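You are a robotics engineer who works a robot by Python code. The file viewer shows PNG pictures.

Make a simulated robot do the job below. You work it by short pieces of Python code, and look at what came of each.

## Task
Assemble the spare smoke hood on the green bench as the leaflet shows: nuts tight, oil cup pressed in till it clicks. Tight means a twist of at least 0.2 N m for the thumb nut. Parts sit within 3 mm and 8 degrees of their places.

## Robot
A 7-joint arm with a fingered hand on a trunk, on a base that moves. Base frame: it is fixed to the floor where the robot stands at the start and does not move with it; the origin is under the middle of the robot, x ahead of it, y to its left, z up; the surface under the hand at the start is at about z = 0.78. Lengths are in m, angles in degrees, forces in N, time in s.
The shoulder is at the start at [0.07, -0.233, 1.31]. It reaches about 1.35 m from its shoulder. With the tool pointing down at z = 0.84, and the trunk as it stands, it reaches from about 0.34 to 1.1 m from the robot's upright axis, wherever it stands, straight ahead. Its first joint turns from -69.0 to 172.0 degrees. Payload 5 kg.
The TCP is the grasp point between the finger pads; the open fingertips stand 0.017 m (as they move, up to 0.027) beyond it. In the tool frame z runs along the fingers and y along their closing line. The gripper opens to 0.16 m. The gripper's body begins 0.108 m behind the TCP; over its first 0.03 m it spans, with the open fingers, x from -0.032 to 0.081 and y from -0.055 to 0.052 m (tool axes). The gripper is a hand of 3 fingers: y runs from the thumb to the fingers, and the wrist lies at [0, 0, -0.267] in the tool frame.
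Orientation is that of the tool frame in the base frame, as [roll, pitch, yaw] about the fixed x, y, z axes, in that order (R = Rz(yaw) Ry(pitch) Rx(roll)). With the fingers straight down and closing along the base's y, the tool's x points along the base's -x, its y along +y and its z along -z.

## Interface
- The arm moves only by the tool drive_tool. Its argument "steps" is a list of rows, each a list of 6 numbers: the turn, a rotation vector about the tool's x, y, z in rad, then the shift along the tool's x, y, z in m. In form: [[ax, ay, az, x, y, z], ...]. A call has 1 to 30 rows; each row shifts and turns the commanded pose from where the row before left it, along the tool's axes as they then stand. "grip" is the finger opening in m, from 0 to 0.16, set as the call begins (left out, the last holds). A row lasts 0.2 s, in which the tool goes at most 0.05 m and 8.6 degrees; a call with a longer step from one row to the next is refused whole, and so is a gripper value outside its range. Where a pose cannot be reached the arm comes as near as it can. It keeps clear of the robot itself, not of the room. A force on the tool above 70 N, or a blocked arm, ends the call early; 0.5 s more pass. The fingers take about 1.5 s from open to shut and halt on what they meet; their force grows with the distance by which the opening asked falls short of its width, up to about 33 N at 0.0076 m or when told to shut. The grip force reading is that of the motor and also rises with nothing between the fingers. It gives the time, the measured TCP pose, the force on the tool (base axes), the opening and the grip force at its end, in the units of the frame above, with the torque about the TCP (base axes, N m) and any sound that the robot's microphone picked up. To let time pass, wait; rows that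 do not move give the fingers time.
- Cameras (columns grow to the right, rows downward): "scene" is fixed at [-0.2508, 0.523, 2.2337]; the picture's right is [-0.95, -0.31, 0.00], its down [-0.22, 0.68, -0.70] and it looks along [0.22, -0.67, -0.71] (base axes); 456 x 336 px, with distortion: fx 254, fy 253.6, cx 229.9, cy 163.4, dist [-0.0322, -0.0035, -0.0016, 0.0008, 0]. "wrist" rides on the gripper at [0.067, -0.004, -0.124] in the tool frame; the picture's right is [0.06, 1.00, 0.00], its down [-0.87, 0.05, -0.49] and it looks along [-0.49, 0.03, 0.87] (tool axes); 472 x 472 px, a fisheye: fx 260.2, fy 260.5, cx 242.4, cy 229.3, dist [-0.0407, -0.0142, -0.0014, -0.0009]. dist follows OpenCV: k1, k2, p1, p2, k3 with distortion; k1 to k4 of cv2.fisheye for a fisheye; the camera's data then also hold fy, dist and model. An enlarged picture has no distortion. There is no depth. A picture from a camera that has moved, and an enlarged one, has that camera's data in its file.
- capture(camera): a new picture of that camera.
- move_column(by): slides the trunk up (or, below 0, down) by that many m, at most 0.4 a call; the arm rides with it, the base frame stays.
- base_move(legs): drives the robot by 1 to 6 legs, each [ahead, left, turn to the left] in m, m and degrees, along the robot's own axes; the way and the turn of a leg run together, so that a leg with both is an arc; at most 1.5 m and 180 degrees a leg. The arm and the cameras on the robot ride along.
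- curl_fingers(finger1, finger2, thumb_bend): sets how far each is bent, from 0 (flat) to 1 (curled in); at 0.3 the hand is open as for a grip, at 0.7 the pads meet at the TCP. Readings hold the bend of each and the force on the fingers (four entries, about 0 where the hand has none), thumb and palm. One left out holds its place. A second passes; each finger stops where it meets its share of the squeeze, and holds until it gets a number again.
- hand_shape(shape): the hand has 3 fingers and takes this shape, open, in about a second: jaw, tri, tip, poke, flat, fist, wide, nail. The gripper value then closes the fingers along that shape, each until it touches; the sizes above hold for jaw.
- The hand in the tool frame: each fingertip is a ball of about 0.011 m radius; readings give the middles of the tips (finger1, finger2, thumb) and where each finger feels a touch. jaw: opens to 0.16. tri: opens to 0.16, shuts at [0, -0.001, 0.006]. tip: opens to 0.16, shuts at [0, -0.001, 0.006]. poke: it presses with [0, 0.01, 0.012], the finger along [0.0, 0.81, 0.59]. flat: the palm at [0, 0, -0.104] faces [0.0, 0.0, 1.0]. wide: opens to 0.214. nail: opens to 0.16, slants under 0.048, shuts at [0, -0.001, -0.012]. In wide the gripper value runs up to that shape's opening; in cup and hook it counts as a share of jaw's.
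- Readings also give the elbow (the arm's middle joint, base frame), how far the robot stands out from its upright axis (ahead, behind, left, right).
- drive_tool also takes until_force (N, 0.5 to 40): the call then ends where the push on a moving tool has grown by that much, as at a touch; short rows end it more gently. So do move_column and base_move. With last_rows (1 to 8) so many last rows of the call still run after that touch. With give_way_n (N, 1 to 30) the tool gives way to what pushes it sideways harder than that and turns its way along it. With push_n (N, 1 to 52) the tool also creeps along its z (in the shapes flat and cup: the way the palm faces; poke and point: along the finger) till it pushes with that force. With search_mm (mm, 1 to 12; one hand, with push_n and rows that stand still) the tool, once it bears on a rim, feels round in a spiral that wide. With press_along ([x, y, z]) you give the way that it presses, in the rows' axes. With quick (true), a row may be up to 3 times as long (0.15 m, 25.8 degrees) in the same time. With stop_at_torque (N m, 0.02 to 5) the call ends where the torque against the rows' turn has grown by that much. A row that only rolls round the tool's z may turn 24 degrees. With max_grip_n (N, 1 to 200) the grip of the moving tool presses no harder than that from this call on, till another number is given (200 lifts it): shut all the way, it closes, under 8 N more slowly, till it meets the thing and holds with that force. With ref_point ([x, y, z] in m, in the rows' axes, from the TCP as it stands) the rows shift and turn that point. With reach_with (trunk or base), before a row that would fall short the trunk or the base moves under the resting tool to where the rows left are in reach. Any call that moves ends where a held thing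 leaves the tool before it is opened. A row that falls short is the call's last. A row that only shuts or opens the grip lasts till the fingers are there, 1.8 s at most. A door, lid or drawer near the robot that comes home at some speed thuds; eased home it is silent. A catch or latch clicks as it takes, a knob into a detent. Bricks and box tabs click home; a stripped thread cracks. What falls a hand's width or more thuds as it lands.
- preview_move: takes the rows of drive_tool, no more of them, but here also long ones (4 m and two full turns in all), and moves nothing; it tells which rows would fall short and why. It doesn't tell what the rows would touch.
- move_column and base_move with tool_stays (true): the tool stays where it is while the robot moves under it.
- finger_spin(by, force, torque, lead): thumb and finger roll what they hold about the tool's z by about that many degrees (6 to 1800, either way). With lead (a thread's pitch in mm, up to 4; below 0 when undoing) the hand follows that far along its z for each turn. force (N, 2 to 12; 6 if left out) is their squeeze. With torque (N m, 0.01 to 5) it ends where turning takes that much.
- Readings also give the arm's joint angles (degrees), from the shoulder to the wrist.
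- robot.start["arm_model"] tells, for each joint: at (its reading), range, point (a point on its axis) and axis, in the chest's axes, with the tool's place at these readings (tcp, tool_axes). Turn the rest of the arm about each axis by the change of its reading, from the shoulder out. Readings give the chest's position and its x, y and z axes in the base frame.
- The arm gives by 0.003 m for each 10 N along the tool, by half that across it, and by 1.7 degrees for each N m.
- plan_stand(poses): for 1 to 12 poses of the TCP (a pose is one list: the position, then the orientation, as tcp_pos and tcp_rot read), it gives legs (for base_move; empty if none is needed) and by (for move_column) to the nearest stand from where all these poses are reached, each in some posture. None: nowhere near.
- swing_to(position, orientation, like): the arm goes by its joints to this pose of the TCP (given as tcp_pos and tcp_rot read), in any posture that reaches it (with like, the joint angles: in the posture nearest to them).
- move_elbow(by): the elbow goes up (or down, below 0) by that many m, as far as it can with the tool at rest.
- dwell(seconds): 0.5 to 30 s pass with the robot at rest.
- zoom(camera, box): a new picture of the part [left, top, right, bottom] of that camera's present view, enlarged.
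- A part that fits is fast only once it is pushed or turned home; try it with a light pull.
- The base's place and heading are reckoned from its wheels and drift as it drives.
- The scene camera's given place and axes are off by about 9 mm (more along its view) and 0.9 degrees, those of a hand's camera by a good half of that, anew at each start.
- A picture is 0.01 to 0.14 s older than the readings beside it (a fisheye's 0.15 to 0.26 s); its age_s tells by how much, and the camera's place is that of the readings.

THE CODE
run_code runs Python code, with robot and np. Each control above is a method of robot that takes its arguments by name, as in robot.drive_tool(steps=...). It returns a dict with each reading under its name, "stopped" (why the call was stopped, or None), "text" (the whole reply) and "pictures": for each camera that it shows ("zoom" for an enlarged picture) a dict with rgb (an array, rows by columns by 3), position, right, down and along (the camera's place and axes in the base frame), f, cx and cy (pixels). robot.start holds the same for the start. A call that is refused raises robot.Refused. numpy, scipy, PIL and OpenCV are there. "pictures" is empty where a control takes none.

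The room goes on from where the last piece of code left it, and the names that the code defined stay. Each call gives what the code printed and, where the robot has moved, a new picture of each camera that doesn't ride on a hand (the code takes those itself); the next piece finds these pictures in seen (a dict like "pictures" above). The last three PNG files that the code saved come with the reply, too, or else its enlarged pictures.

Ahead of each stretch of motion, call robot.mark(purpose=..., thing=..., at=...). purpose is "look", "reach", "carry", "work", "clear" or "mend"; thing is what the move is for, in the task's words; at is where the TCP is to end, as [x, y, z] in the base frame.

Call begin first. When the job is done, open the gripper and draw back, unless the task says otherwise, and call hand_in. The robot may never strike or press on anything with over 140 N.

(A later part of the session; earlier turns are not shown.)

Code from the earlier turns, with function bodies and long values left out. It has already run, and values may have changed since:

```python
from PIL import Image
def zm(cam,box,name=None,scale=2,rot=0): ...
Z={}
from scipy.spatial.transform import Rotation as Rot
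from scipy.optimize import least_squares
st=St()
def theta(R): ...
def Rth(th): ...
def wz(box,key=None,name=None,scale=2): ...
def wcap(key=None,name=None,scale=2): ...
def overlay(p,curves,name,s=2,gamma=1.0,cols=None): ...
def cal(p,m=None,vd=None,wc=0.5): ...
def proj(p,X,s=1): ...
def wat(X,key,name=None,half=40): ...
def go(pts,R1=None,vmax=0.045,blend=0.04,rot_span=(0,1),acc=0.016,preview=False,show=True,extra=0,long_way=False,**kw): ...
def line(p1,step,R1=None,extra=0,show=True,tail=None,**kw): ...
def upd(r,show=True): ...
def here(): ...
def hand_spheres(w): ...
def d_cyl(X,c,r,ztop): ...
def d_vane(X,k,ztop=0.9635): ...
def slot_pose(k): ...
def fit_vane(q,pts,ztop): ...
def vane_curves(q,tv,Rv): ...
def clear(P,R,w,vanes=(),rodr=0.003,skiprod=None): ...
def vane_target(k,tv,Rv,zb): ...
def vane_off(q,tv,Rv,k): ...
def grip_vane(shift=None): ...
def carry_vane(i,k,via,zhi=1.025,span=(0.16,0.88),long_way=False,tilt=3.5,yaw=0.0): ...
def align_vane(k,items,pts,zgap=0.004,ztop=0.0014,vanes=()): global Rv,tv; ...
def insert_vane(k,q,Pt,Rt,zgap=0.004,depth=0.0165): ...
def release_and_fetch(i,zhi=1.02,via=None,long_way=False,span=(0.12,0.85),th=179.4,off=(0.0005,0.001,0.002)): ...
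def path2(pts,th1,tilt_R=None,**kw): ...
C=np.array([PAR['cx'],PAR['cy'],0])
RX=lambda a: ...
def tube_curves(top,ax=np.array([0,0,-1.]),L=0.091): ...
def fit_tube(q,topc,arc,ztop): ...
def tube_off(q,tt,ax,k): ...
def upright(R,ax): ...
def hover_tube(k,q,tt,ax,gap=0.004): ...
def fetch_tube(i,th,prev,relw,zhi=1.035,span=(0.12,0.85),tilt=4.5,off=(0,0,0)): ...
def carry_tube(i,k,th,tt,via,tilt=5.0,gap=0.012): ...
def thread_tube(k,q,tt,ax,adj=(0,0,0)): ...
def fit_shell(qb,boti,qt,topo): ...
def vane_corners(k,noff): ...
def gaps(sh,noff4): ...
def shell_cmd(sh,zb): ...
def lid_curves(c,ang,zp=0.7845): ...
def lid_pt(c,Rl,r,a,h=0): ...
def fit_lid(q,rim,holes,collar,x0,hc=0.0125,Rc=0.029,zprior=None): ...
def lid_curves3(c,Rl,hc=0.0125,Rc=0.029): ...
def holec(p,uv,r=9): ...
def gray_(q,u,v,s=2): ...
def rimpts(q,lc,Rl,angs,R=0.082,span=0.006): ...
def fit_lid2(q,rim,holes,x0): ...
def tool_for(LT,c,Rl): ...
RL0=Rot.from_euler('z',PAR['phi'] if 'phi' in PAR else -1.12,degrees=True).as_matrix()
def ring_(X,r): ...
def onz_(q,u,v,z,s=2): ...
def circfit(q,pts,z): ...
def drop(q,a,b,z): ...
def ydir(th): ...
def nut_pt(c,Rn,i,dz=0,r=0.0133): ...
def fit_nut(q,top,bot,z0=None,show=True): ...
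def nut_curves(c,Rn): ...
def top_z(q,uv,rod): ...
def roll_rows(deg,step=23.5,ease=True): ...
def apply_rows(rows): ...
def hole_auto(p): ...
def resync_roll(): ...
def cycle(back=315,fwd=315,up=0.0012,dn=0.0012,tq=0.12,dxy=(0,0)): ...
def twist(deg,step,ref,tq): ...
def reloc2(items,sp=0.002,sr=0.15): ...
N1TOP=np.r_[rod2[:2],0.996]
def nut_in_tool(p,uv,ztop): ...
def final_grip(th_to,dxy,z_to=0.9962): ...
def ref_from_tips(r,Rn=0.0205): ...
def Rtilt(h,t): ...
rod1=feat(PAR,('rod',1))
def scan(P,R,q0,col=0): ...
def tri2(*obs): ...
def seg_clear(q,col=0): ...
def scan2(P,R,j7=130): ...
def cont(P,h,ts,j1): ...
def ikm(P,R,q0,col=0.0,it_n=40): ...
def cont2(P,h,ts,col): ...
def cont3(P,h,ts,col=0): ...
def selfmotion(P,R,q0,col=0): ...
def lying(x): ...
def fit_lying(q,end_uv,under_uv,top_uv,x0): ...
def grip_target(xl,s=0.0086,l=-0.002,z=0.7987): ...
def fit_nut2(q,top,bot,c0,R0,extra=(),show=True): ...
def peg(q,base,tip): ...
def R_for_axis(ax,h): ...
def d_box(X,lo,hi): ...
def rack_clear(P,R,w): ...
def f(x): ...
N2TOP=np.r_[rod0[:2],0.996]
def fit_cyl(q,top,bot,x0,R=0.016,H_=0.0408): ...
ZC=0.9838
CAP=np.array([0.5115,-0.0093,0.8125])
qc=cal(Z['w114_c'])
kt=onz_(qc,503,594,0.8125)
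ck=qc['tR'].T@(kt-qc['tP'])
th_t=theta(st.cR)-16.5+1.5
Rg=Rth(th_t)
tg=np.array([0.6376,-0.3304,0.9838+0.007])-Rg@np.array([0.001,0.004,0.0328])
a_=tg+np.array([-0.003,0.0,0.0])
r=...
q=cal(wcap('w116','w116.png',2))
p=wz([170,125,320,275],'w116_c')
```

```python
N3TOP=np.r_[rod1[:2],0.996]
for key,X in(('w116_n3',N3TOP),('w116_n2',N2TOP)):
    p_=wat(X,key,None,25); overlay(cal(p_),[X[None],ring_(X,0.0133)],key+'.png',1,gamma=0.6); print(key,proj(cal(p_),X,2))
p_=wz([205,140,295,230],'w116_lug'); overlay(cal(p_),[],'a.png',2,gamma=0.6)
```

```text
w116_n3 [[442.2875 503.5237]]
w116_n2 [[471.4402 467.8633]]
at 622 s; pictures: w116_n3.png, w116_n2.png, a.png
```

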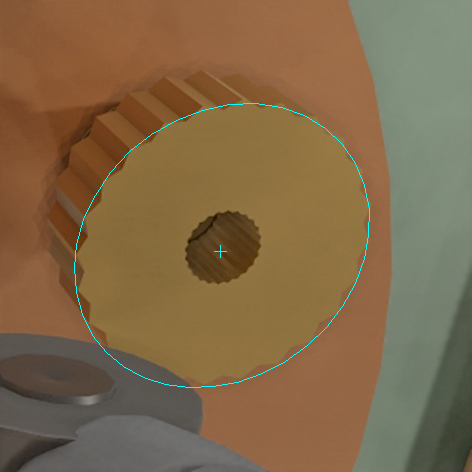

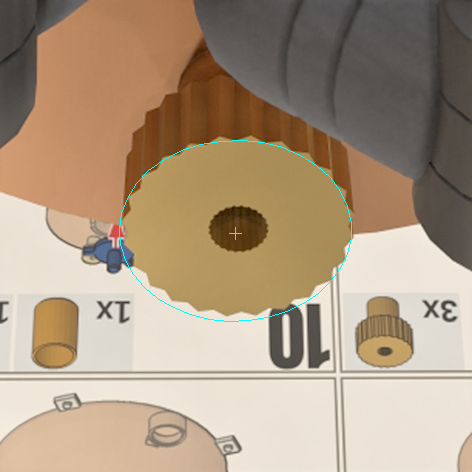

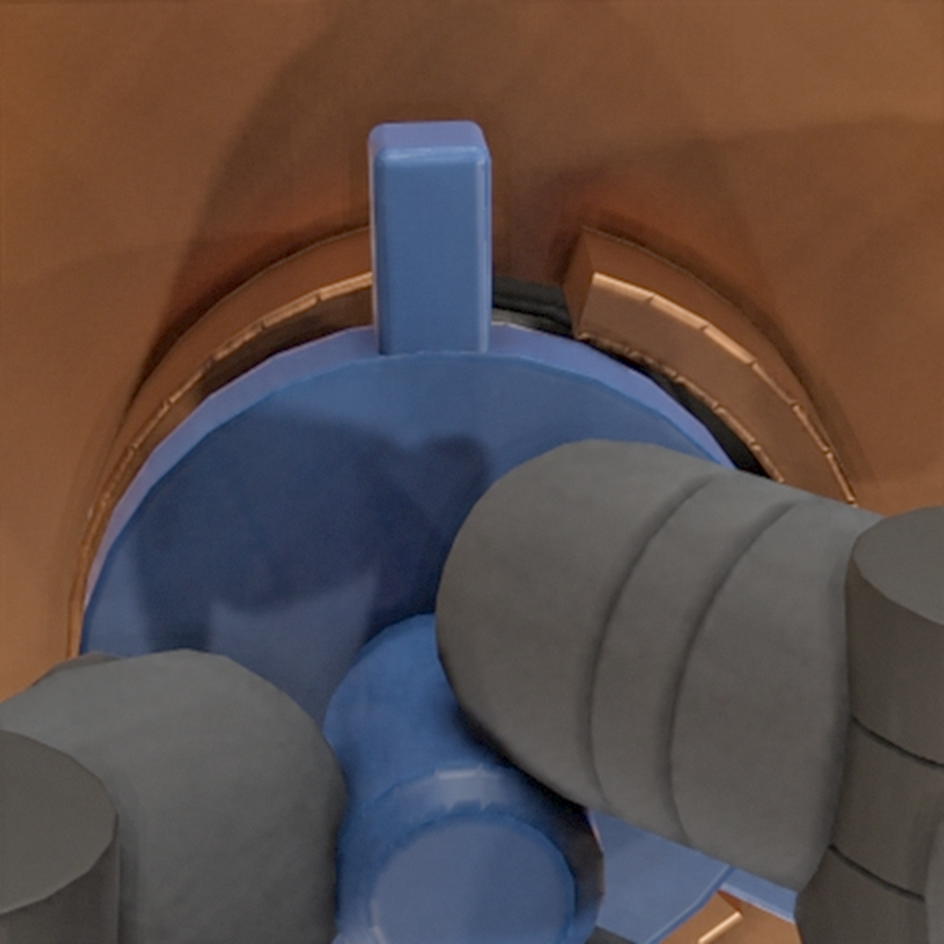

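```python
reloc2([('w116_c',N1TOP,58,274),('w116_n2',N2TOP,477,458),('w116_n3',N3TOP,447,494)])
ql,qc=cal(Z['w116_lug']),cal(Z['w116_c'])
colp=[(370,273),(318,291),(262,319),(213,356),(165,403),(128,449),(595,272),(655,294),(708,322),(755,358),(798,402),(830,448),(856,500)]
kc2,kr2=circfit(ql,colp,ZC); print('collar',kc2,kr2)
e1=onz_(ql,595,273,ZC)-kc2; print('notch edge',np.degrees(np.arctan2(e1[1],e1[0])))
qf=cal(Z['w116']); rim=rimpts(qf,np.array([C[0],C[1],0.969]),RL0,range(0,360,5)); print(len(rim),circfit(qf,rim,0.969))
def fit_cap(x0):
    disc=[(82,640),(110,552),(170,468),(250,404),(330,365),(430,352),(530,360),(610,388),(680,440),(728,867),(700,905),(665,938)]
    def f(x):
        c=x[:3]; Rc=Rot.from_rotvec([x[3],x[4],0]).as_matrix()@Rot.from_euler('z',x[5]).as_matrix(); n=Rc[:,2]; r=[]
        for uv in disc:
            o,d=gray_(ql,*uv,2); X=o+d*((c-o)@n)/(d@n); r.append((np.linalg.norm(X-c)-0.0232)/0.00015)
        r+=list((proj(qc,c+n*0.0255,2)[0]-(501,641))/1.5)
        r+=list((proj(ql,c+Rc@[0.0357,0,0],2)[0]-(431,152))/np.array([2,6]))
        r+=[(proj(ql,c+Rc@[0.0234,0,0],2)[0][0]-434)/2]
        r+=[((c+n*0.0255)[2]-qc['tP'][2]-0.0)/0.0007]
        return np.array(r)
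    s=least_squares(f,x0,x_scale=[1e-3]*3+[0.02]*3); x=s.x; Rc=Rot.from_rotvec([x[3],x[4],0]).as_matrix()@Rot.from_euler('z',x[5]).as_matrix()
    print('disc top',np.round(x[:3],4),'n',np.round(Rc[:,2],3),'yaw',np.degrees(x[5]),np.round(s.fun,1)); return x[:3],Rc
dc,Rc=fit_cap([0.634,-0.333,0.998,0,0,np.pi])
A2=np.linspace(0,2*np.pi,73)
overlay(ql,[ring_(kc2,kr2),np.array([dc+Rc@[0.0232*np.cos(a),0.0232*np.sin(a),0] for a in A2])]+[np.array([dc+Rc@Rot.from_euler('z',k*120,degrees=True).apply(v) for v in([0.023,0.003,0],[0.036,0.003,0],[0.036,-0.003,0],[0.023,-0.003,0])]) for k in range(3)],'a.png',2,gamma=0.6)
```

```text
view shift mm [ 0.37 -0.36  0.49] deg [-0.    0.01  0.05] res [ 0.1 -0.3  0.1 -0.   0.  -0.  -0.   0.2  0.1]
collar [ 0.6368 -0.3305  0.9838] 0.028595130539128925
notch edge 168.12156276409715
30 (array([ 0.6379, -0.3309,  0.969 ]), np.float64(0.08171567034170829))
disc top [ 0.6327 -0.3339  1.0016] n [-0.013  0.043  0.999] yaw 184.26285374538887 [-0.1  0.5  0.4  0.9  2.3  0.6  0.8  0.6 -1.8 -0.8  1.   1.8 -1.1 -1.9  0.1 -1.9 -0.1  4.4]
at 622 s; pictures: a.png
```

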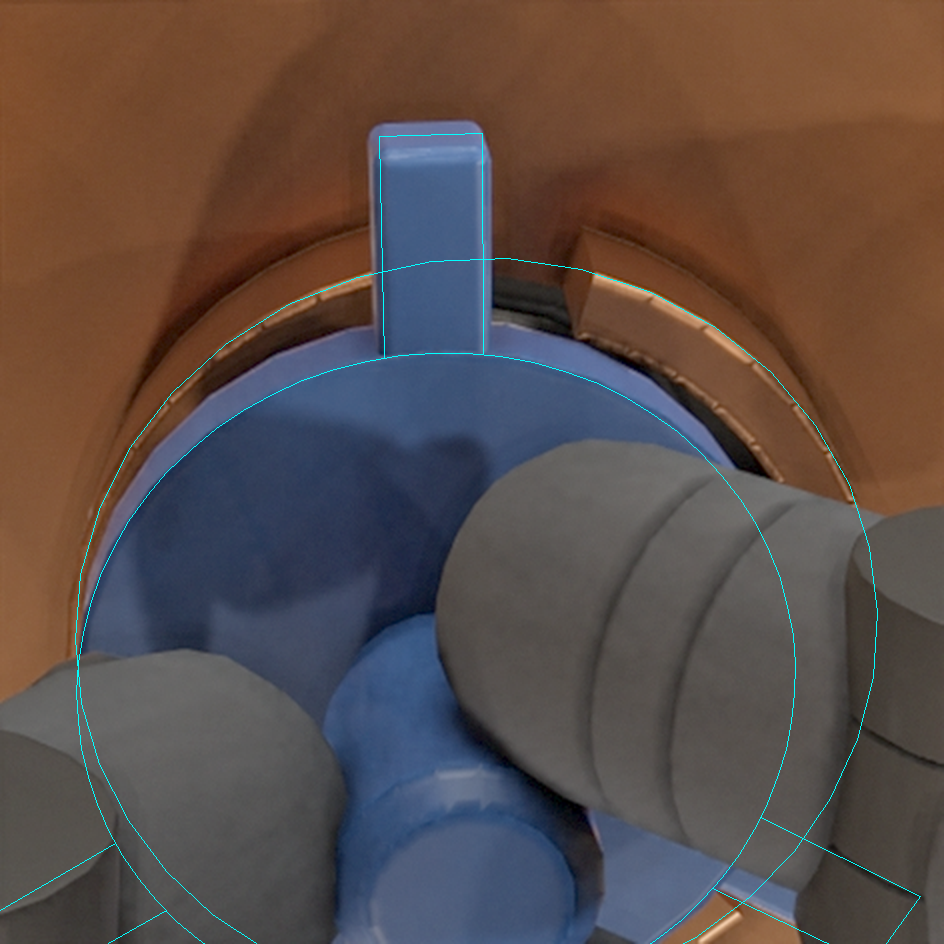

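```python
q4=cal(Z['w114_c']); pts=[(291,470),(330,367),(400,311),(500,291),(600,316),(668,385),(310,570),(380,645),(490,676),(600,648),(660,598)]
d4,r4=circfit(q4,pts,0.787); print(d4,r4,'knob',onz_(q4,503,594,0.8125))
o,d=gray_(q4,503,594,2); t=(d4[:2]-o[:2])@d[:2]/(d[:2]@d[:2]); print('knob top z if centred',o+t*d)
m=onz_(q4,518,172,0.787)-d4; print('lug',np.degrees(np.arctan2(m[1],m[0])),np.linalg.norm(m))
q5=cal(Z['w115_c']); d5,r5=circfit(q5,[(278,500),(300,432),(345,377),(400,344),(480,330),(560,341),(620,372),(655,628),(620,665)],0.787); print(d5,r5,'in tool',q5['tR'].T@(d5-q5['tP']))
m=onz_(q5,486,214,0.787)-d5; print('lug',np.degrees(np.arctan2(m[1],m[0])),np.linalg.norm(m),theta(q5['tR']))
zt=(q5['tR'].T@(d5-q5['tP']))[2]
disc=[(82,640),(110,552),(170,468),(250,404),(330,365),(430,352),(530,360),(610,388),(680,440),(728,867),(700,905),(665,938)]
z6=ql['tP'][2]-zt; d6,r6=circfit(ql,disc,z6); print(d6,r6,'in tool',ql['tR'].T@(d6-ql['tP']))
m=onz_(ql,431,152,z6)-d6; print('lug',np.degrees(np.arctan2(m[1],m[0])),np.linalg.norm(m))
a=onz_(ql,431,152,z6)-onz_(ql,434,352,z6); print('lug dir',np.degrees(np.arctan2(a[1],a[0])))
print('knob',onz_(qc,501,641,z6+0.0255)-d6)
print('collar r=.029',circfit(ql,colp,ZC-0.001),circfit(ql,colp,ZC-0.002))
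```

```text
[ 0.5123 -0.0096  0.787 ] 0.023683795662640273 knob [ 0.5117 -0.0095  0.8125]
knob top z if centred [ 0.5122 -0.0093  0.8114]
lug -165.5571652334169 0.03611072301694671
[ 0.5126 -0.0105  0.787 ] 0.023847958442786792 in tool [0.001  0.0041 0.0255]
lug -162.1112966521051 0.03578500943302412 104.09226465696582
[ 0.6339 -0.3337  0.9984] 0.023620475627468326 in tool [0.0013 0.0038 0.0255]
lug -175.68330366488206 0.03564496308557552
lug dir -175.5674451366133
knob [0.0004 0.0014 0.0255]
collar r=.029 (array([ 0.6373, -0.3304,  0.9828]), np.float64(0.028763942231359765)) (array([ 0.6377, -0.3304,  0.9818]), np.float64(0.028932753923580124))
at 622 s; pictures: none, as the robot has not moved
```

```python
KC=np.array([0.6376,-0.3305])
Rn=Rot.from_euler('z',-6.0,degrees=True).as_matrix()
off=d6-ql['tP']+[0,-0.0003,0]; newP=np.r_[KC,0]-Rn@off; d=np.r_[(newP-ql['tP'])[:2],-0.004]; print(d)
P0=st.P.copy()
r=line([st.cP+d*[0.8,0.8,1]],0.003,R1=Rn@st.cR,extra=2); print('left',np.round((P0+d-st.P)*1000,2))
q=cal(wcap('w117')); p_=wz([205,140,295,230],'w117_lug'); overlay(cal(p_),[],'a.png',2,gamma=0.6)
```

```text
[ 0.0033  0.0034 -0.004 ]
t=623.3 p=[0.6372, -0.3333, 1.0197] rot=[179.9, 0.2] th=83.6 F=[0.2, -0.3, -0.9] T=[-0.03, -0.02, -0.03] w=0.002 gf=4.7 j=[107, 54, -120, 120, -71, 0, 70]
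   > mean force: [0.09, -0.16, -0.01]
   > touch: [[0.0078, 0.0092, 0.0062], [-0.0073, 0.0077, 0.0063], [-0.0002, -0.0033, 0.0051]]
   err mm [-1.08 -1.64  0.1 ] deg [ 0.08 -0.21 -0.7 ]
left [ 0.72 -1.09 -0.4 ]
at 623 s; pictures: scene, a.png
```

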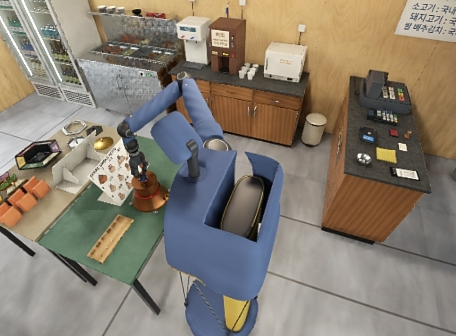

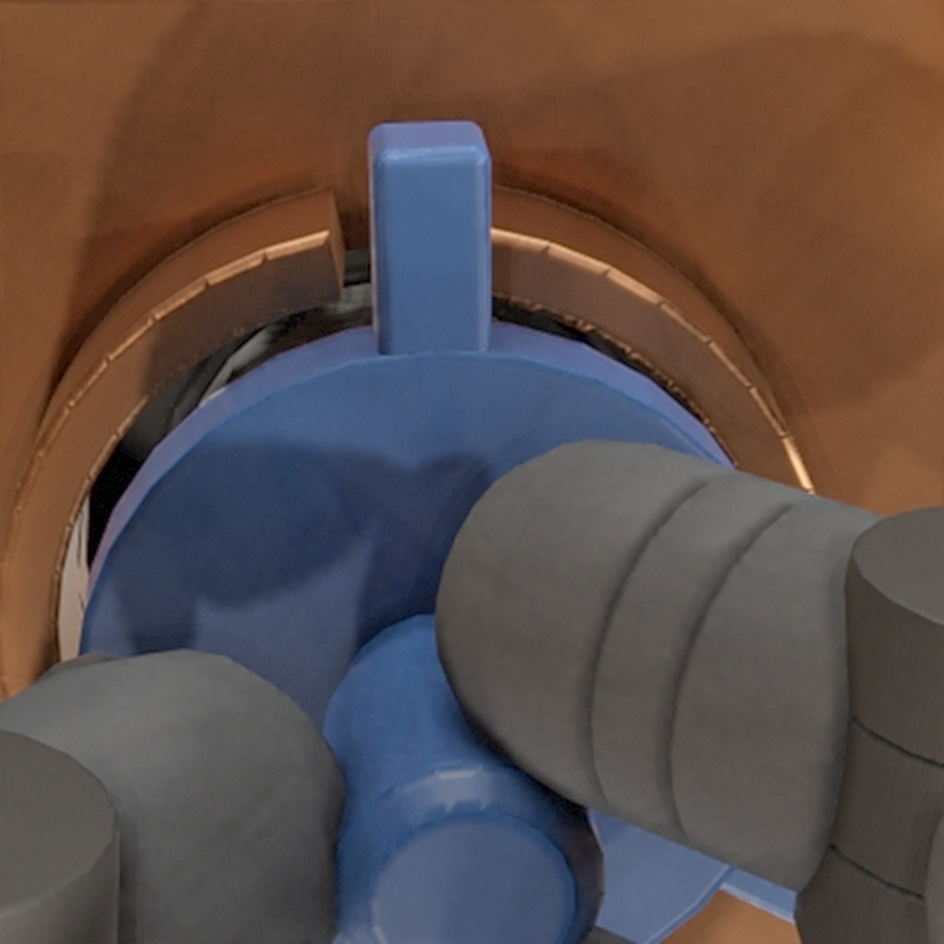

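```python
ql=cal(Z['w117_lug']); z7=ql['tP'][2]-zt
d7,r7=circfit(ql,disc,z7)
cp=[(328,231),(265,252),(206,279),(152,315),(106,360),(68,407),(39,452),(497,230),(550,243),(610,268),(662,300),(712,340),(754,386),(787,437),(811,490)]
for zc in(0.9838,0.9828,0.9818):
    k7,kr7=circfit(ql,cp,zc); e=onz_(ql,328,232,zc)-k7; print(zc,round(kr7,4),'cap-collar',np.round((d7-k7)*1000,1),'edge',round(np.degrees(np.arctan2(e[1],e[0]))%360,1))
m=onz_(ql,431,152,z7)-d7; print('lug',np.degrees(np.arctan2(m[1],m[0]))%360)
```

```text
0.9838 0.0285 cap-collar [ 0.3  1.3 10.5] edge 188.7
0.9828 0.0287 cap-collar [-0.1  1.3 11.5] edge 188.7
0.9818 0.0288 cap-collar [-0.5  1.3 12.5] edge 188.7
lug 178.17298170043264
at 623 s; pictures: none, as the robot has not moved
```

```python
P0=st.P.copy(); d=np.array([0.0002,-0.0008,0])
r=line([st.cP+d+[0,0,-0.002],st.cP+d+[0,0,-0.022]],[0.002,0.0025],until_force=2.5)
print(r['finger forces'],'moved',np.round((st.P-P0)*1000,1),'disc bottom',z7-0.007+st.P[2]-P0[2])
q=cal(wcap('w118')); p_=wz([205,140,295,230],'w118_lug'); overlay(cal(p_),[],'a.png',2,gamma=0.6)
zm('scene',[134,168,158,188],'s.png',2)
```

```text
t=625.1 p=[0.637, -0.3341, 1.0129] rot=[179.9, 0.2] th=83.6 F=[0.1, 0.1, 0.6] T=[0.0, 0.03, -0.01] w=0.0 gf=6.3 j=[106, 54, -120, 120, -71, -1, 70]
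   > touch: [[0.0075, 0.0083, 0.0061], [-0.0073, 0.0064, 0.0058], [0.0, -0.0026, 0.0028]]
   > stopped in row 7: touch
   err mm [-1.48 -1.64 -0.  ] deg [ 0.08 -0.21 -0.7 ]
[2.4, 2.7, 0.0, 0.1, 3.7, 0.0] moved [-0.2 -0.8 -6.8] disc bottom 0.9805380376323514
at 625 s; pictures: scene, a.png, s.png
```

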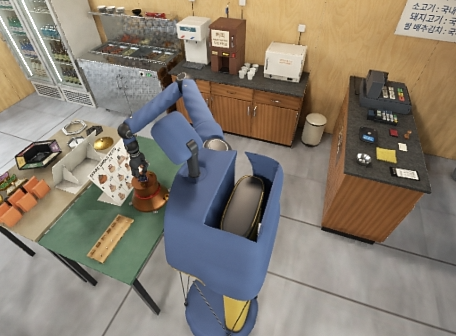

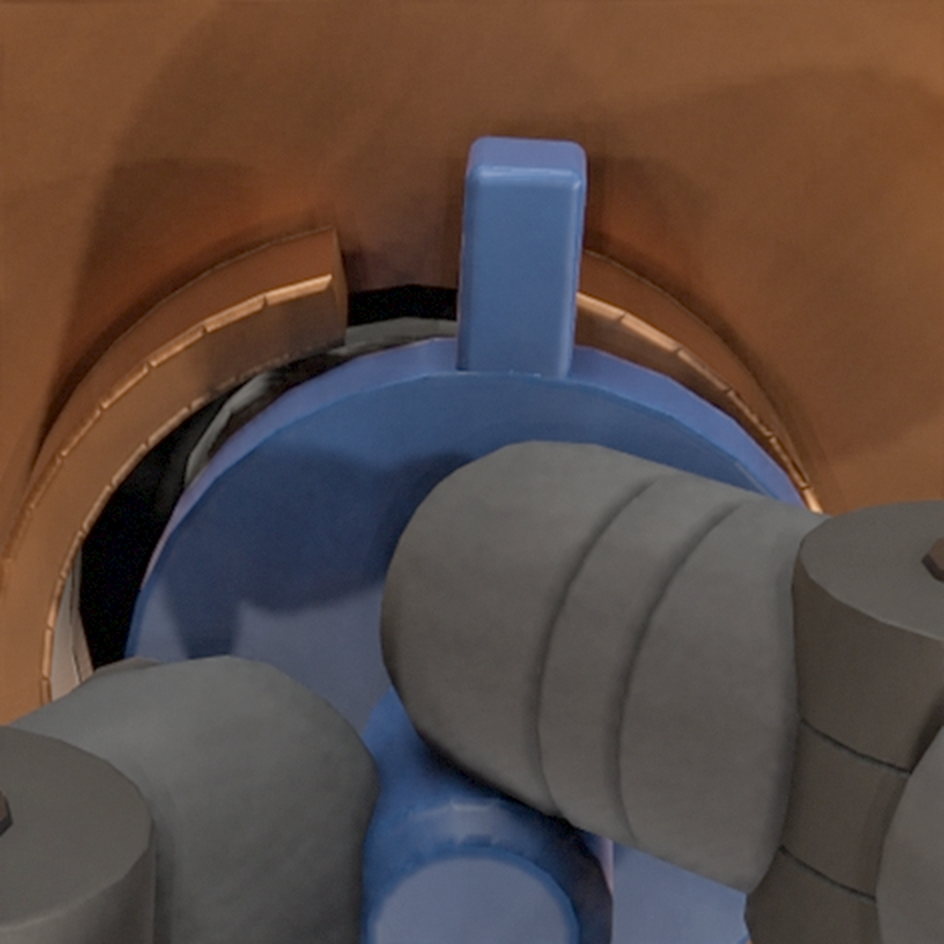

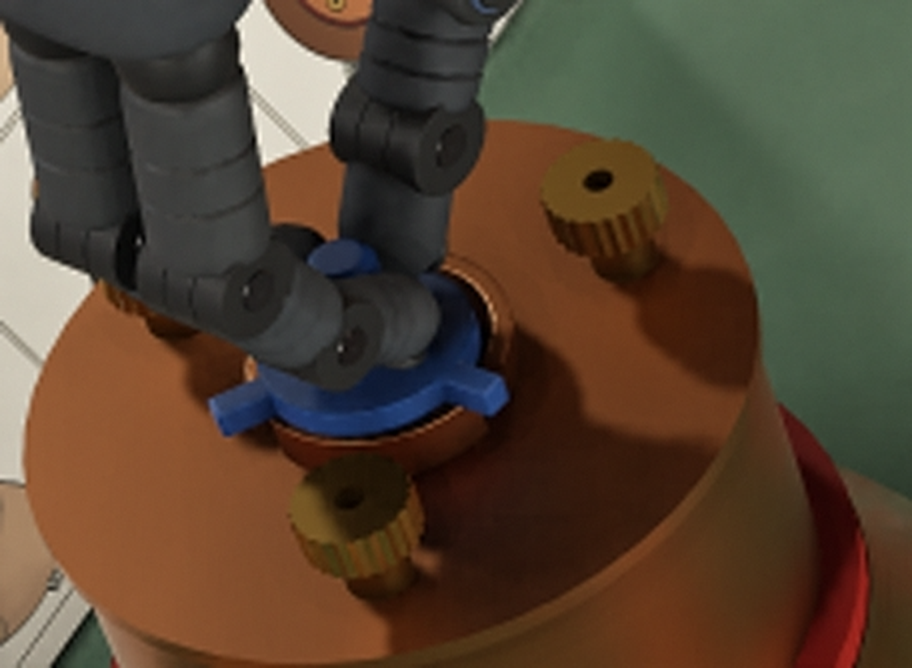

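```python
p=wz([170,125,320,275],'w118_c'); overlay(cal(p),[],'a.png',2,gamma=0.6); print(r['fingertips'])
p2=wz([230,195,300,265],'w118_k'); overlay(cal(p2),[],'b.png',2,gamma=0.6)
```

```text
[[0.0147, 0.0096, 0.0059], [-0.0154, 0.0079, 0.0058], [0.0001, -0.0095, 0.0047]]
at 625 s; pictures: a.png, b.png
```

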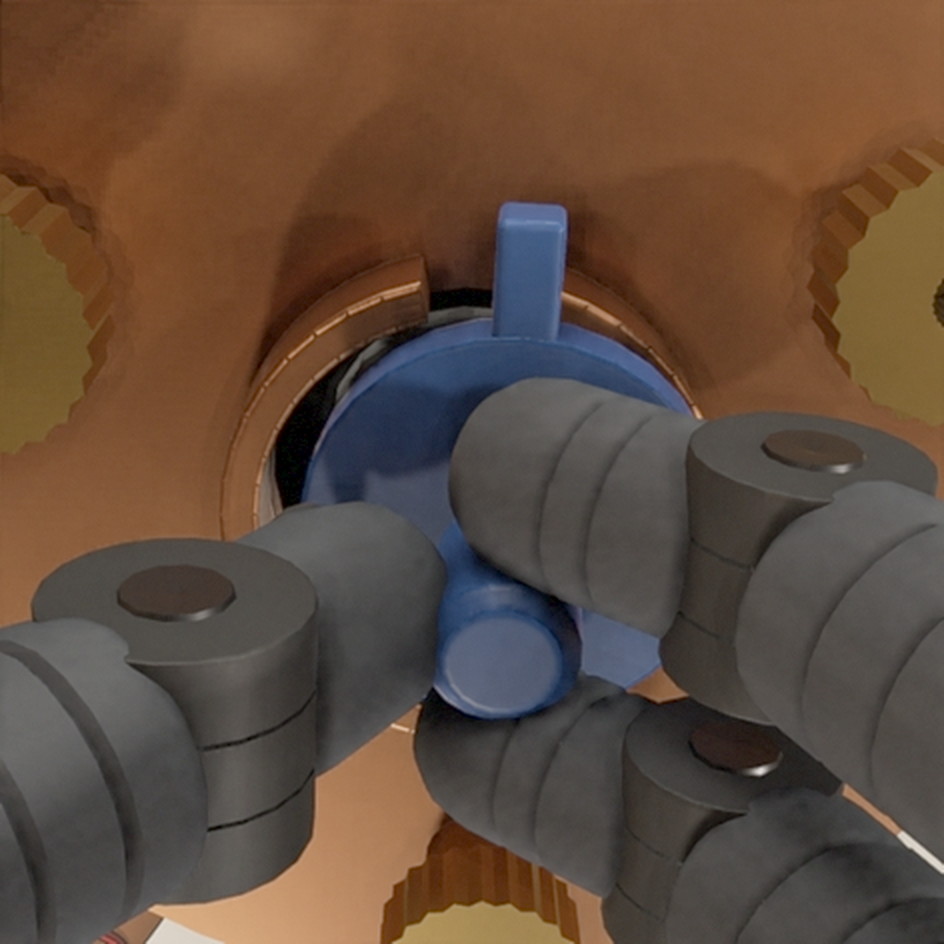

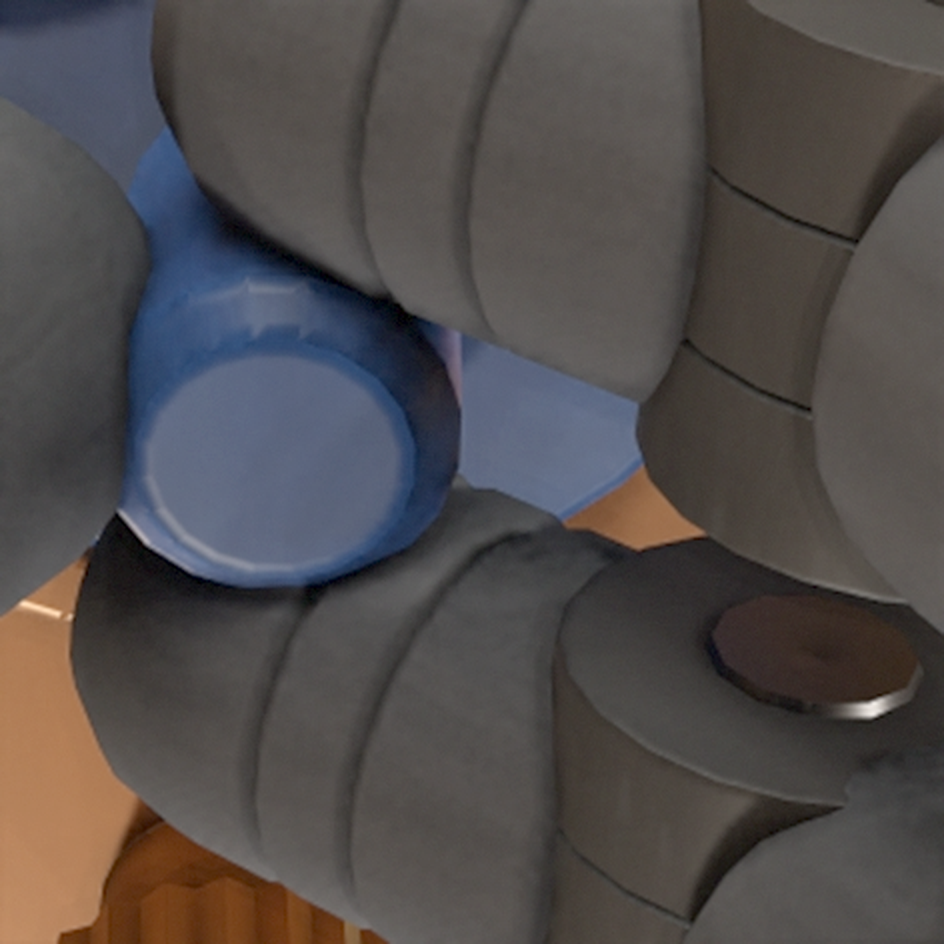

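```python
def fit_cap2(q,disc,knob,lugtip,lugroot,x0,zk,szk=0.0012):
    mk=lambda x:Rot.from_rotvec([x[3],x[4],0]).as_matrix()@Rot.from_euler('z',x[5]).as_matrix()
    def f(x):
        c=x[:3]; Rc=mk(x); n=Rc[:,2]; r=[]
        for uv in disc:
            o,d=gray_(q,*uv,2); X=o+d*((c-o)@n)/(d@n); r.append((np.linalg.norm(X-c)-0.0237)/0.00015)
        r+=list((proj(q,c+n*0.025,2)[0]-knob)/1.5)
        r+=list((proj(q,c+Rc@[0.0358,0,0],2)[0]-lugtip)/np.array([1.5,3]))
        r+=[(proj(q,c+Rc@[0.0237,0,0],2)[0][0]-lugroot[0])/1.5,((c+n*0.025)[2]-zk)/szk]
        return np.array(r)
    s=least_squares(f,x0,x_scale=[1e-3]*3+[0.02]*3); x=s.x; Rc=mk(x)
    print('disc top',np.round(x[:3],4),'n',np.round(Rc[:,2],3),'yaw',round(np.degrees(x[5]),1),np.round(s.fun,1)); return x[:3],Rc
def cap_curves(dc,Rc):
    return [np.array([dc+Rc@[0.0237*np.cos(a),0.0237*np.sin(a),0] for a in A2]),np.array([dc+Rc@[0.006*np.cos(a),0.006*np.sin(a),0.025] for a in A2])]+[np.array([dc+Rc@Rot.from_euler('z',k*120,degrees=True).apply(v) for v in([0.023,0.003,0],[0.036,0.003,0],[0.036,-0.003,0],[0.023,-0.003,0])]) for k in range(3)]
q8=cal(Z['w118_c'])
dc,Rc=fit_cap2(q8,[(303,497),(325,430),(370,377),(430,347),(495,336),(560,341),(620,365),(680,405),(660,665),(628,687)],(500,661),(533,222),(526,338),[0.637,-0.326,0.99,0,0,np.pi],q8['tP'][2]+0.002)
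k8,kr8=circfit(q8,[(420,282),(380,295),(345,311),(314,333),(284,359),(260,392),(240,430),(228,470),(223,515),(565,291),(620,323),(670,371),(697,415),(393,727)],0.9828); print(k8,kr8,'cap-collar',np.round((dc-k8)*1000,1),'TCP',q8['tP'])
overlay(q8,cap_curves(dc,Rc)+[ring_(k8,kr8),ring_(k8,0.025)],'a.png',2,gamma=0.6)
print('in tool',q8['tR'].T@(dc-q8['tP']),q8['tR'].T@Rc[:,2])
```

```text
disc top [ 0.6359 -0.3261  0.9916] n [ 0.057 -0.089  0.994] yaw 174.6 [-0.9  0.7  2.4  0.9 -0.6 -0.6 -1.9  1.7  0.1  0.5 -0.8  0.   0.3 -1.6 -0.4  1.4]
[ 0.6381 -0.3305  0.9828] 0.02908670310972855 cap-collar [-2.2  4.4  8.8] TCP [ 0.6374 -0.3332  1.0127]
in tool [0.0024 0.0069 0.0212] [-0.0689 -0.0802 -0.9944]
at 625 s; pictures: a.png
```

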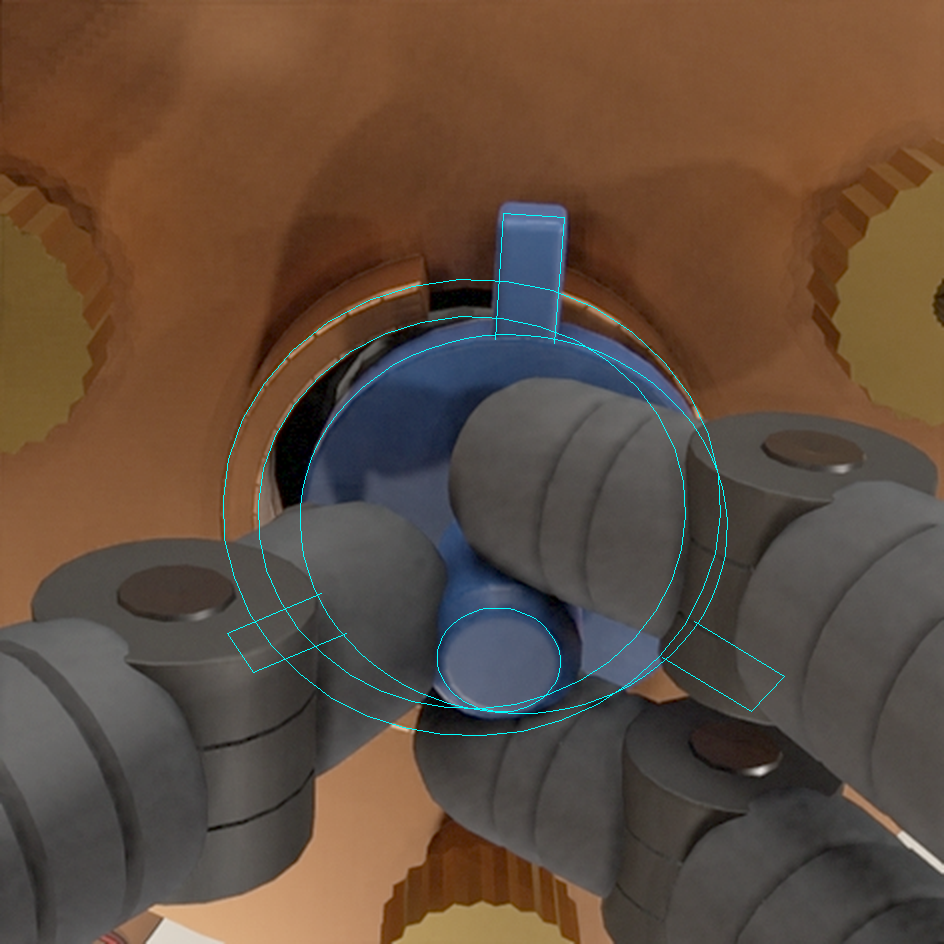

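```python
robot.mark(purpose='mend',thing='blue cap',at=[0.637,-0.336,1.015])
Rdes=Rot.from_euler('z',178.4,degrees=True).as_matrix(); dR=Rdes@Rc.T
newP=np.r_[k8[:2],dc[2]+0.002]-dR@(dc-q8['tP']); d=newP-q8['tP']; print(np.round(d*1000,1),np.degrees(Rot.from_matrix(dR).as_rotvec()))
P0=st.P.copy()
r=line([st.cP+[0,0,0.002],st.cP+d],0.002,R1=dR@st.cR,extra=2); print('left',np.round((P0+d-st.P)*1000,2),r['finger forces'])
q=cal(wcap('w119')); p=wz([170,125,320,275],'w119_c'); overlay(cal(p),[],'a.png',2,gamma=0.6)
zm('scene',[134,168,158,188],'s.png',2)
```

```text
[ 1.3 -2.4  2.6] [-4.9882 -3.4423  3.8336]
t=626.6 p=[0.6381, -0.3365, 1.0152] rot=[-175.2, 3.8] th=87.2 F=[-0.4, -0.5, 0.4] T=[0.01, -0.02, -0.02] w=0.0 gf=3.3 j=[106, 52, -121, 122, -73, -6, 70]
   > mean force: [-0.09, 0.12, 0.11]
   > touch: [[0.0084, 0.0081, 0.0051], -, -]
   err mm [-1.73 -1.62 -0.3 ] deg [-0.05 -0.04 -0.8 ]
left [ 0.25 -0.01  0.3 ] [0.5, 0.0, 0.0, 0.0, 0.0, 0.0]
at 627 s; pictures: scene, a.png, s.png
```

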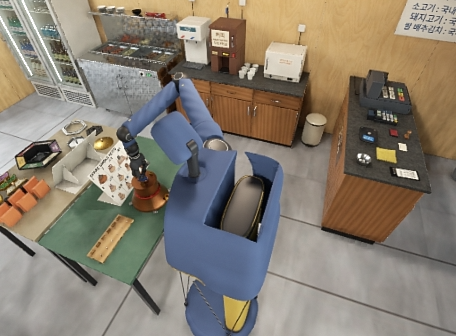

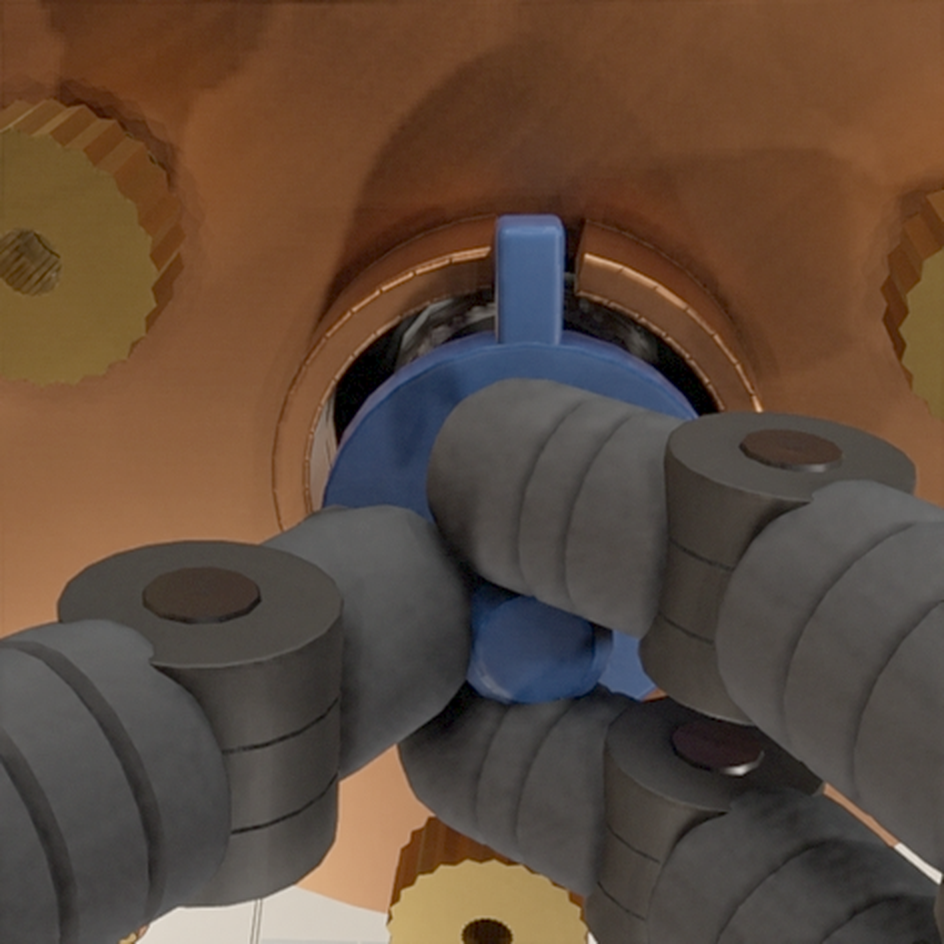

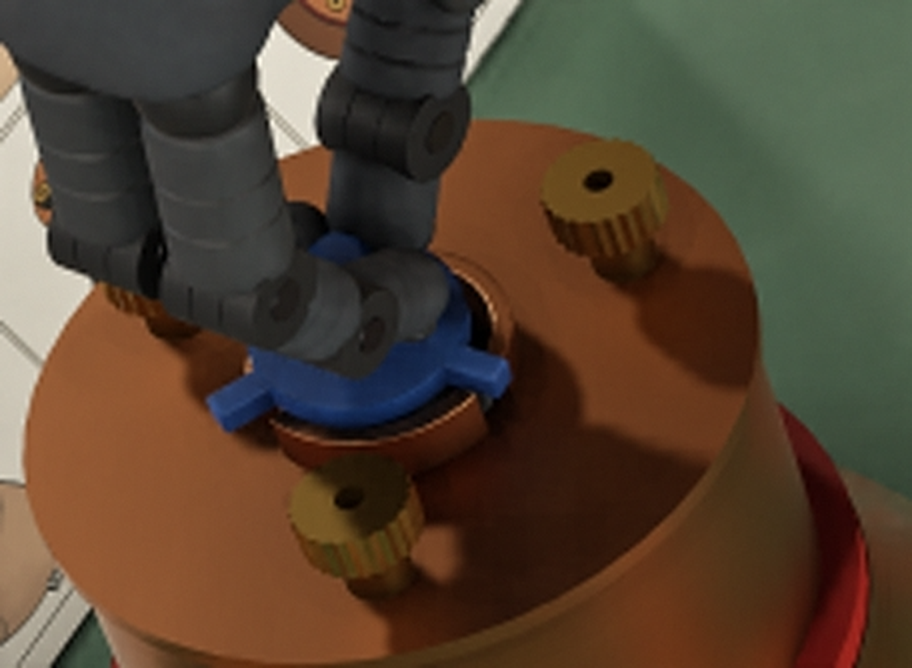

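```python
q=cal(wcap('w120')); p=wz([170,125,320,275],'w120_c'); overlay(cal(p),[],'a.png',2,gamma=0.6)
zm('scene',[134,168,158,188],'s.png',2); print(robot.capture(camera='wrist')['text'])
```

```text
taken
at 627 s; pictures: a.png, s.png
```

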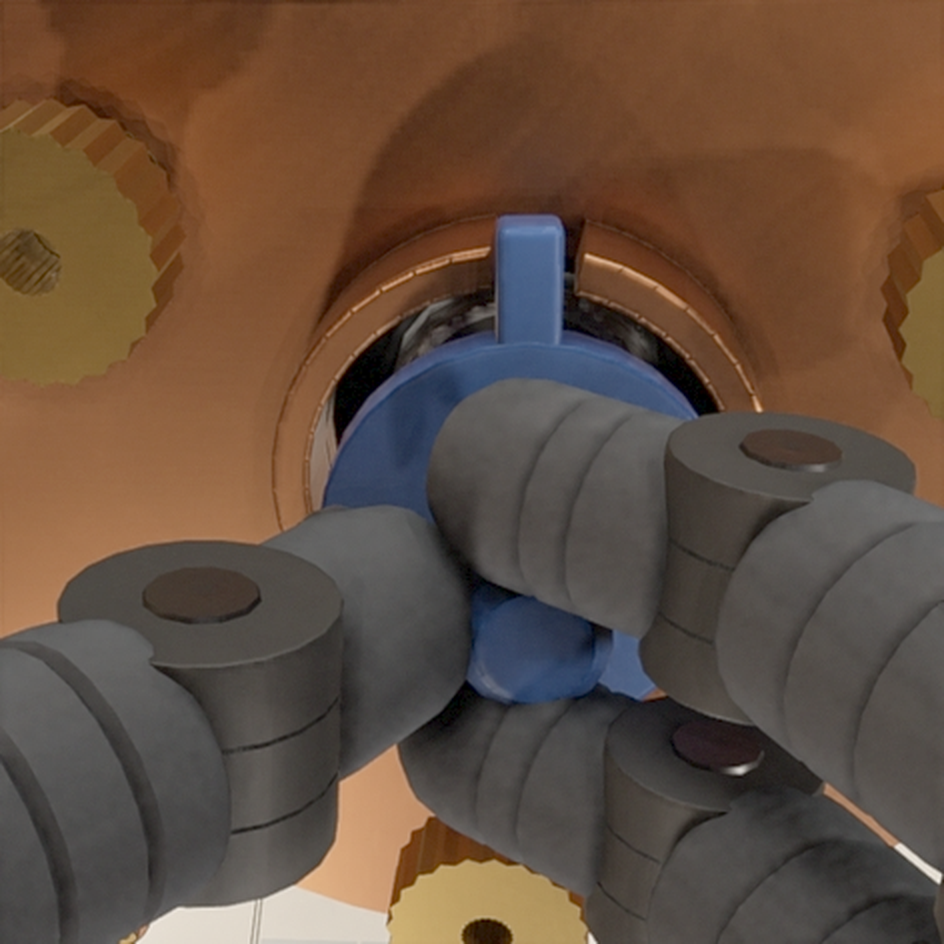

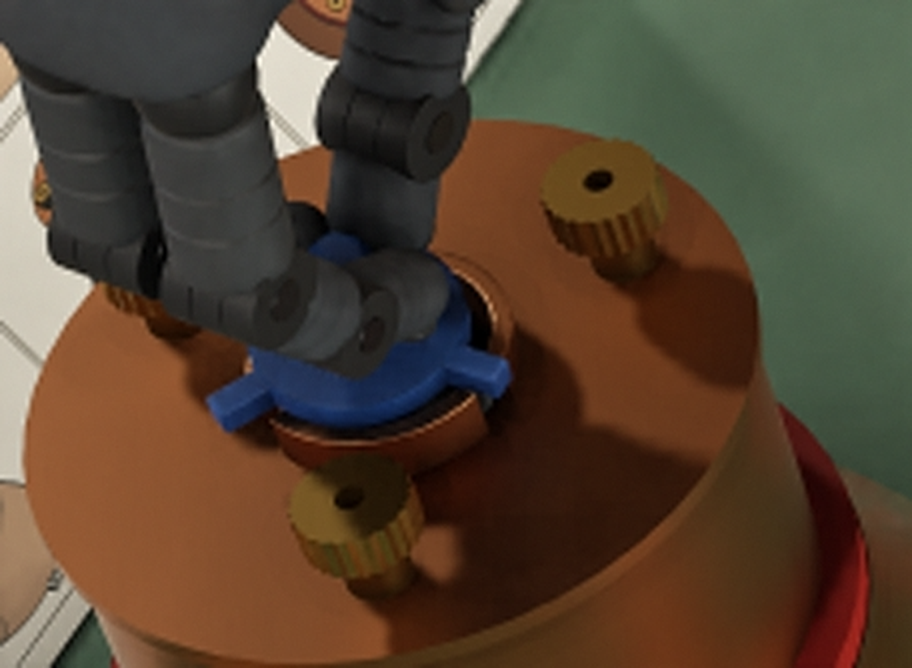

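```python
q9=cal(Z['w120_c'])
dc,Rc=fit_cap2(q9,[(324,497),(345,436),(385,385),(440,355),(500,342),(560,345),(620,363),(680,406),(655,687),(638,700)],(533,647),(531,229),(529,343),[0.638,-0.330,0.992,0,0,np.pi],q9['tP'][2]+0.001,0.003)
k9,kr9=circfit(q9,[(490,251),(455,260),(415,271),(380,289),(350,311),(324,337),(303,367),(288,400),(278,440),(274,490),(586,253),(625,266),(660,286),(694,311),(722,340),(745,373),(762,410)],0.9828); print(k9,kr9,'cap-collar',np.round((dc-k9)*1000,1),'TCP',q9['tP'])
e=onz_(q9,586,254,0.9828)-k9; print('edge',np.degrees(np.arctan2(e[1],e[0])))
overlay(q9,cap_curves(dc,Rc)+[ring_(k9,kr9),ring_(k9,0.025)],'a.png',2,gamma=0.6)
print('in tool',q9['tR'].T@(dc-q9['tP']),q9['tR'].T@Rc[:,2],r['fingertips'])
p2=wz([215,140,295,220],'w120_l'); overlay(cal(p2),[],'b.png',2,gamma=0.6)
```

```text
disc top [ 0.6396 -0.3293  0.9922] n [-0.113  0.072  0.991] yaw 180.8 [-3.8  0.3  3.9  2.5  0.6 -1.  -1.1 -1.3 -0.2  0.8 -1.1 -0.8  0.2 -1.7 -0.4  0.1]
[ 0.6376 -0.33    0.9828] 0.029255686973285618 cap-collar [2.  0.7 9.4] TCP [ 0.6381 -0.3357  1.0157]
edge 168.50309321161362
in tool [0.0004 0.0084 0.0229] [ 0.0486 -0.0163 -0.9987] [[0.0148, 0.0075, 0.0051], [-0.015, 0.0061, 0.0057], [-0.0002, -0.0087, 0.0042]]
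at 627 s; pictures: a.png, b.png
```

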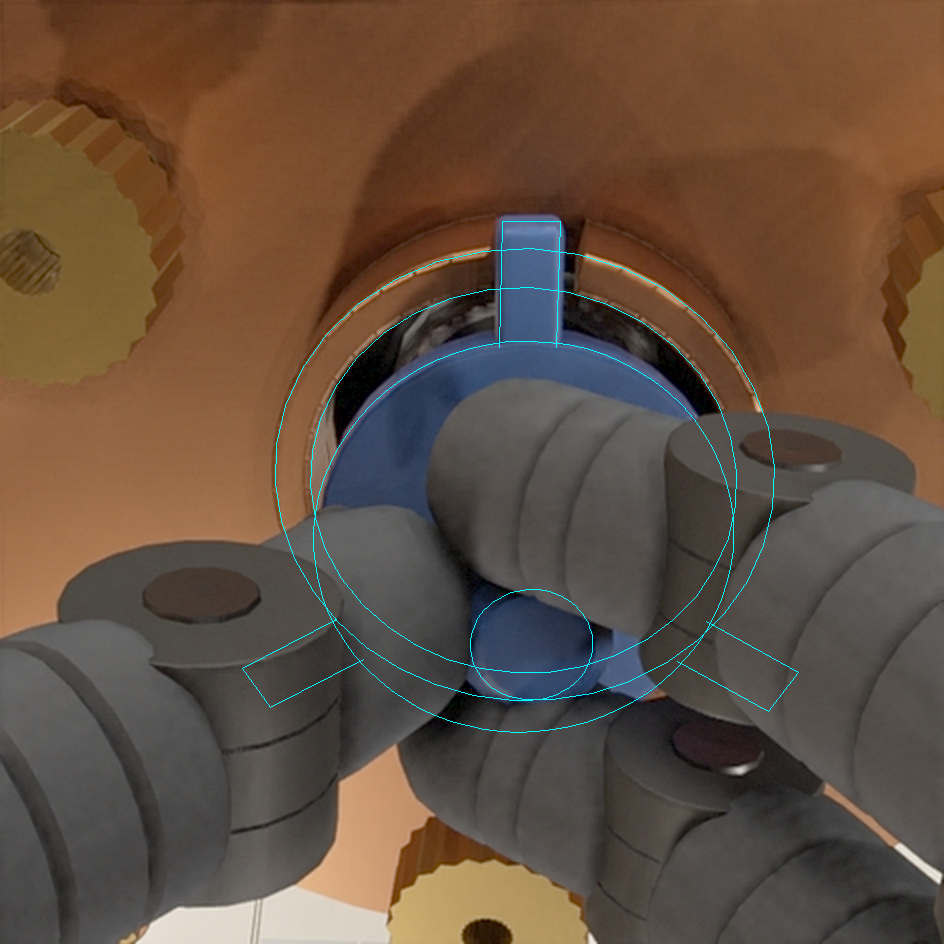

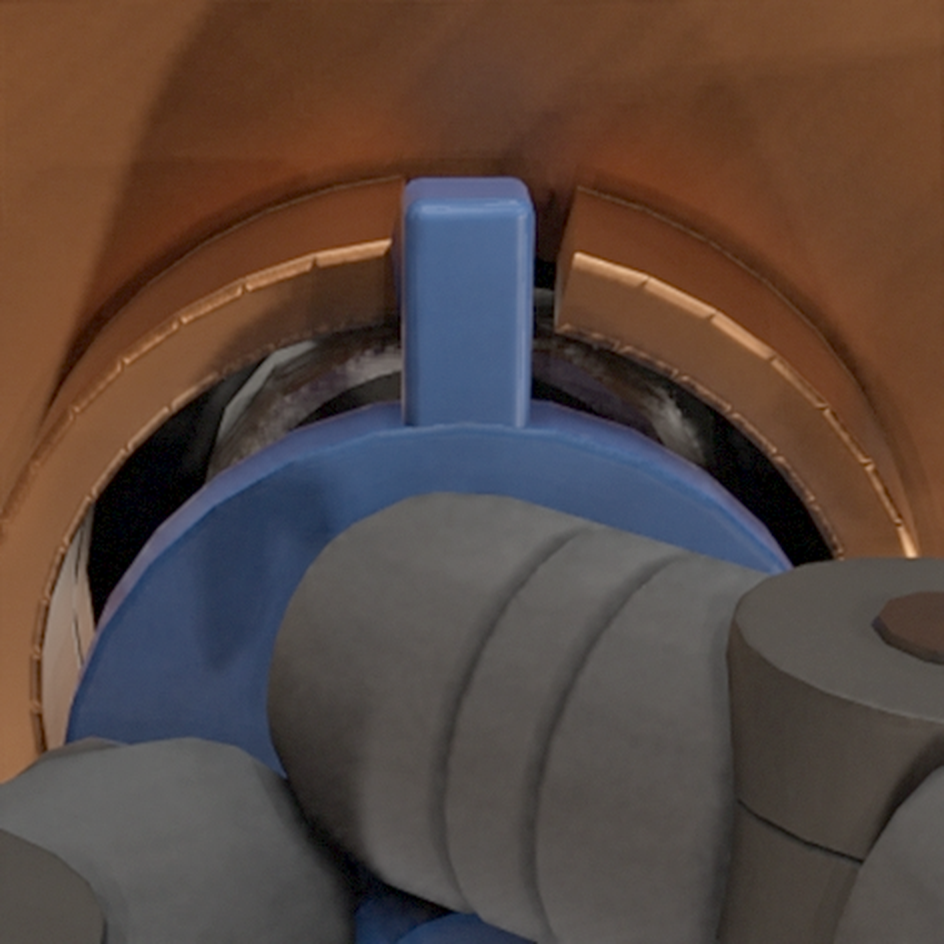

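```python
ps=zm('scene',[141,175,153,185],None,2); Z['s120']=ps
im=Image.fromarray((255*(ps['rgb']/255.)**0.7).astype(np.uint8)); im.resize((im.width*2,im.height*2),Image.LANCZOS).save('s.png')
pw=zm('scene',[134,168,158,188],None,2); Z['s120w']=pw
offs=[np.array(uv)-proj(pw,X,2)[0] for X,uv in((N3TOP,(348,497)),(N1TOP,(598,180)))]; print(offs)
sh=np.mean([X-onz_(pw,*uv,X[2]) for X,uv in((N3TOP,(348,497)),(N1TOP,(598,180)))],0); print(sh)
ps2=dict(ps); ps2['position']=np.array(ps['position'])+sh
overlay(ps2,cap_curves(dc,Rc)+[ring_(k9,0.029)],'a.png',2,gamma=0.7)
```

```text
[array([ 71.4922, -11.181 ]), array([75.9819, -9.4608])]
[0.014  0.0078 0.    ]
at 627 s; pictures: s.png, a.png
```

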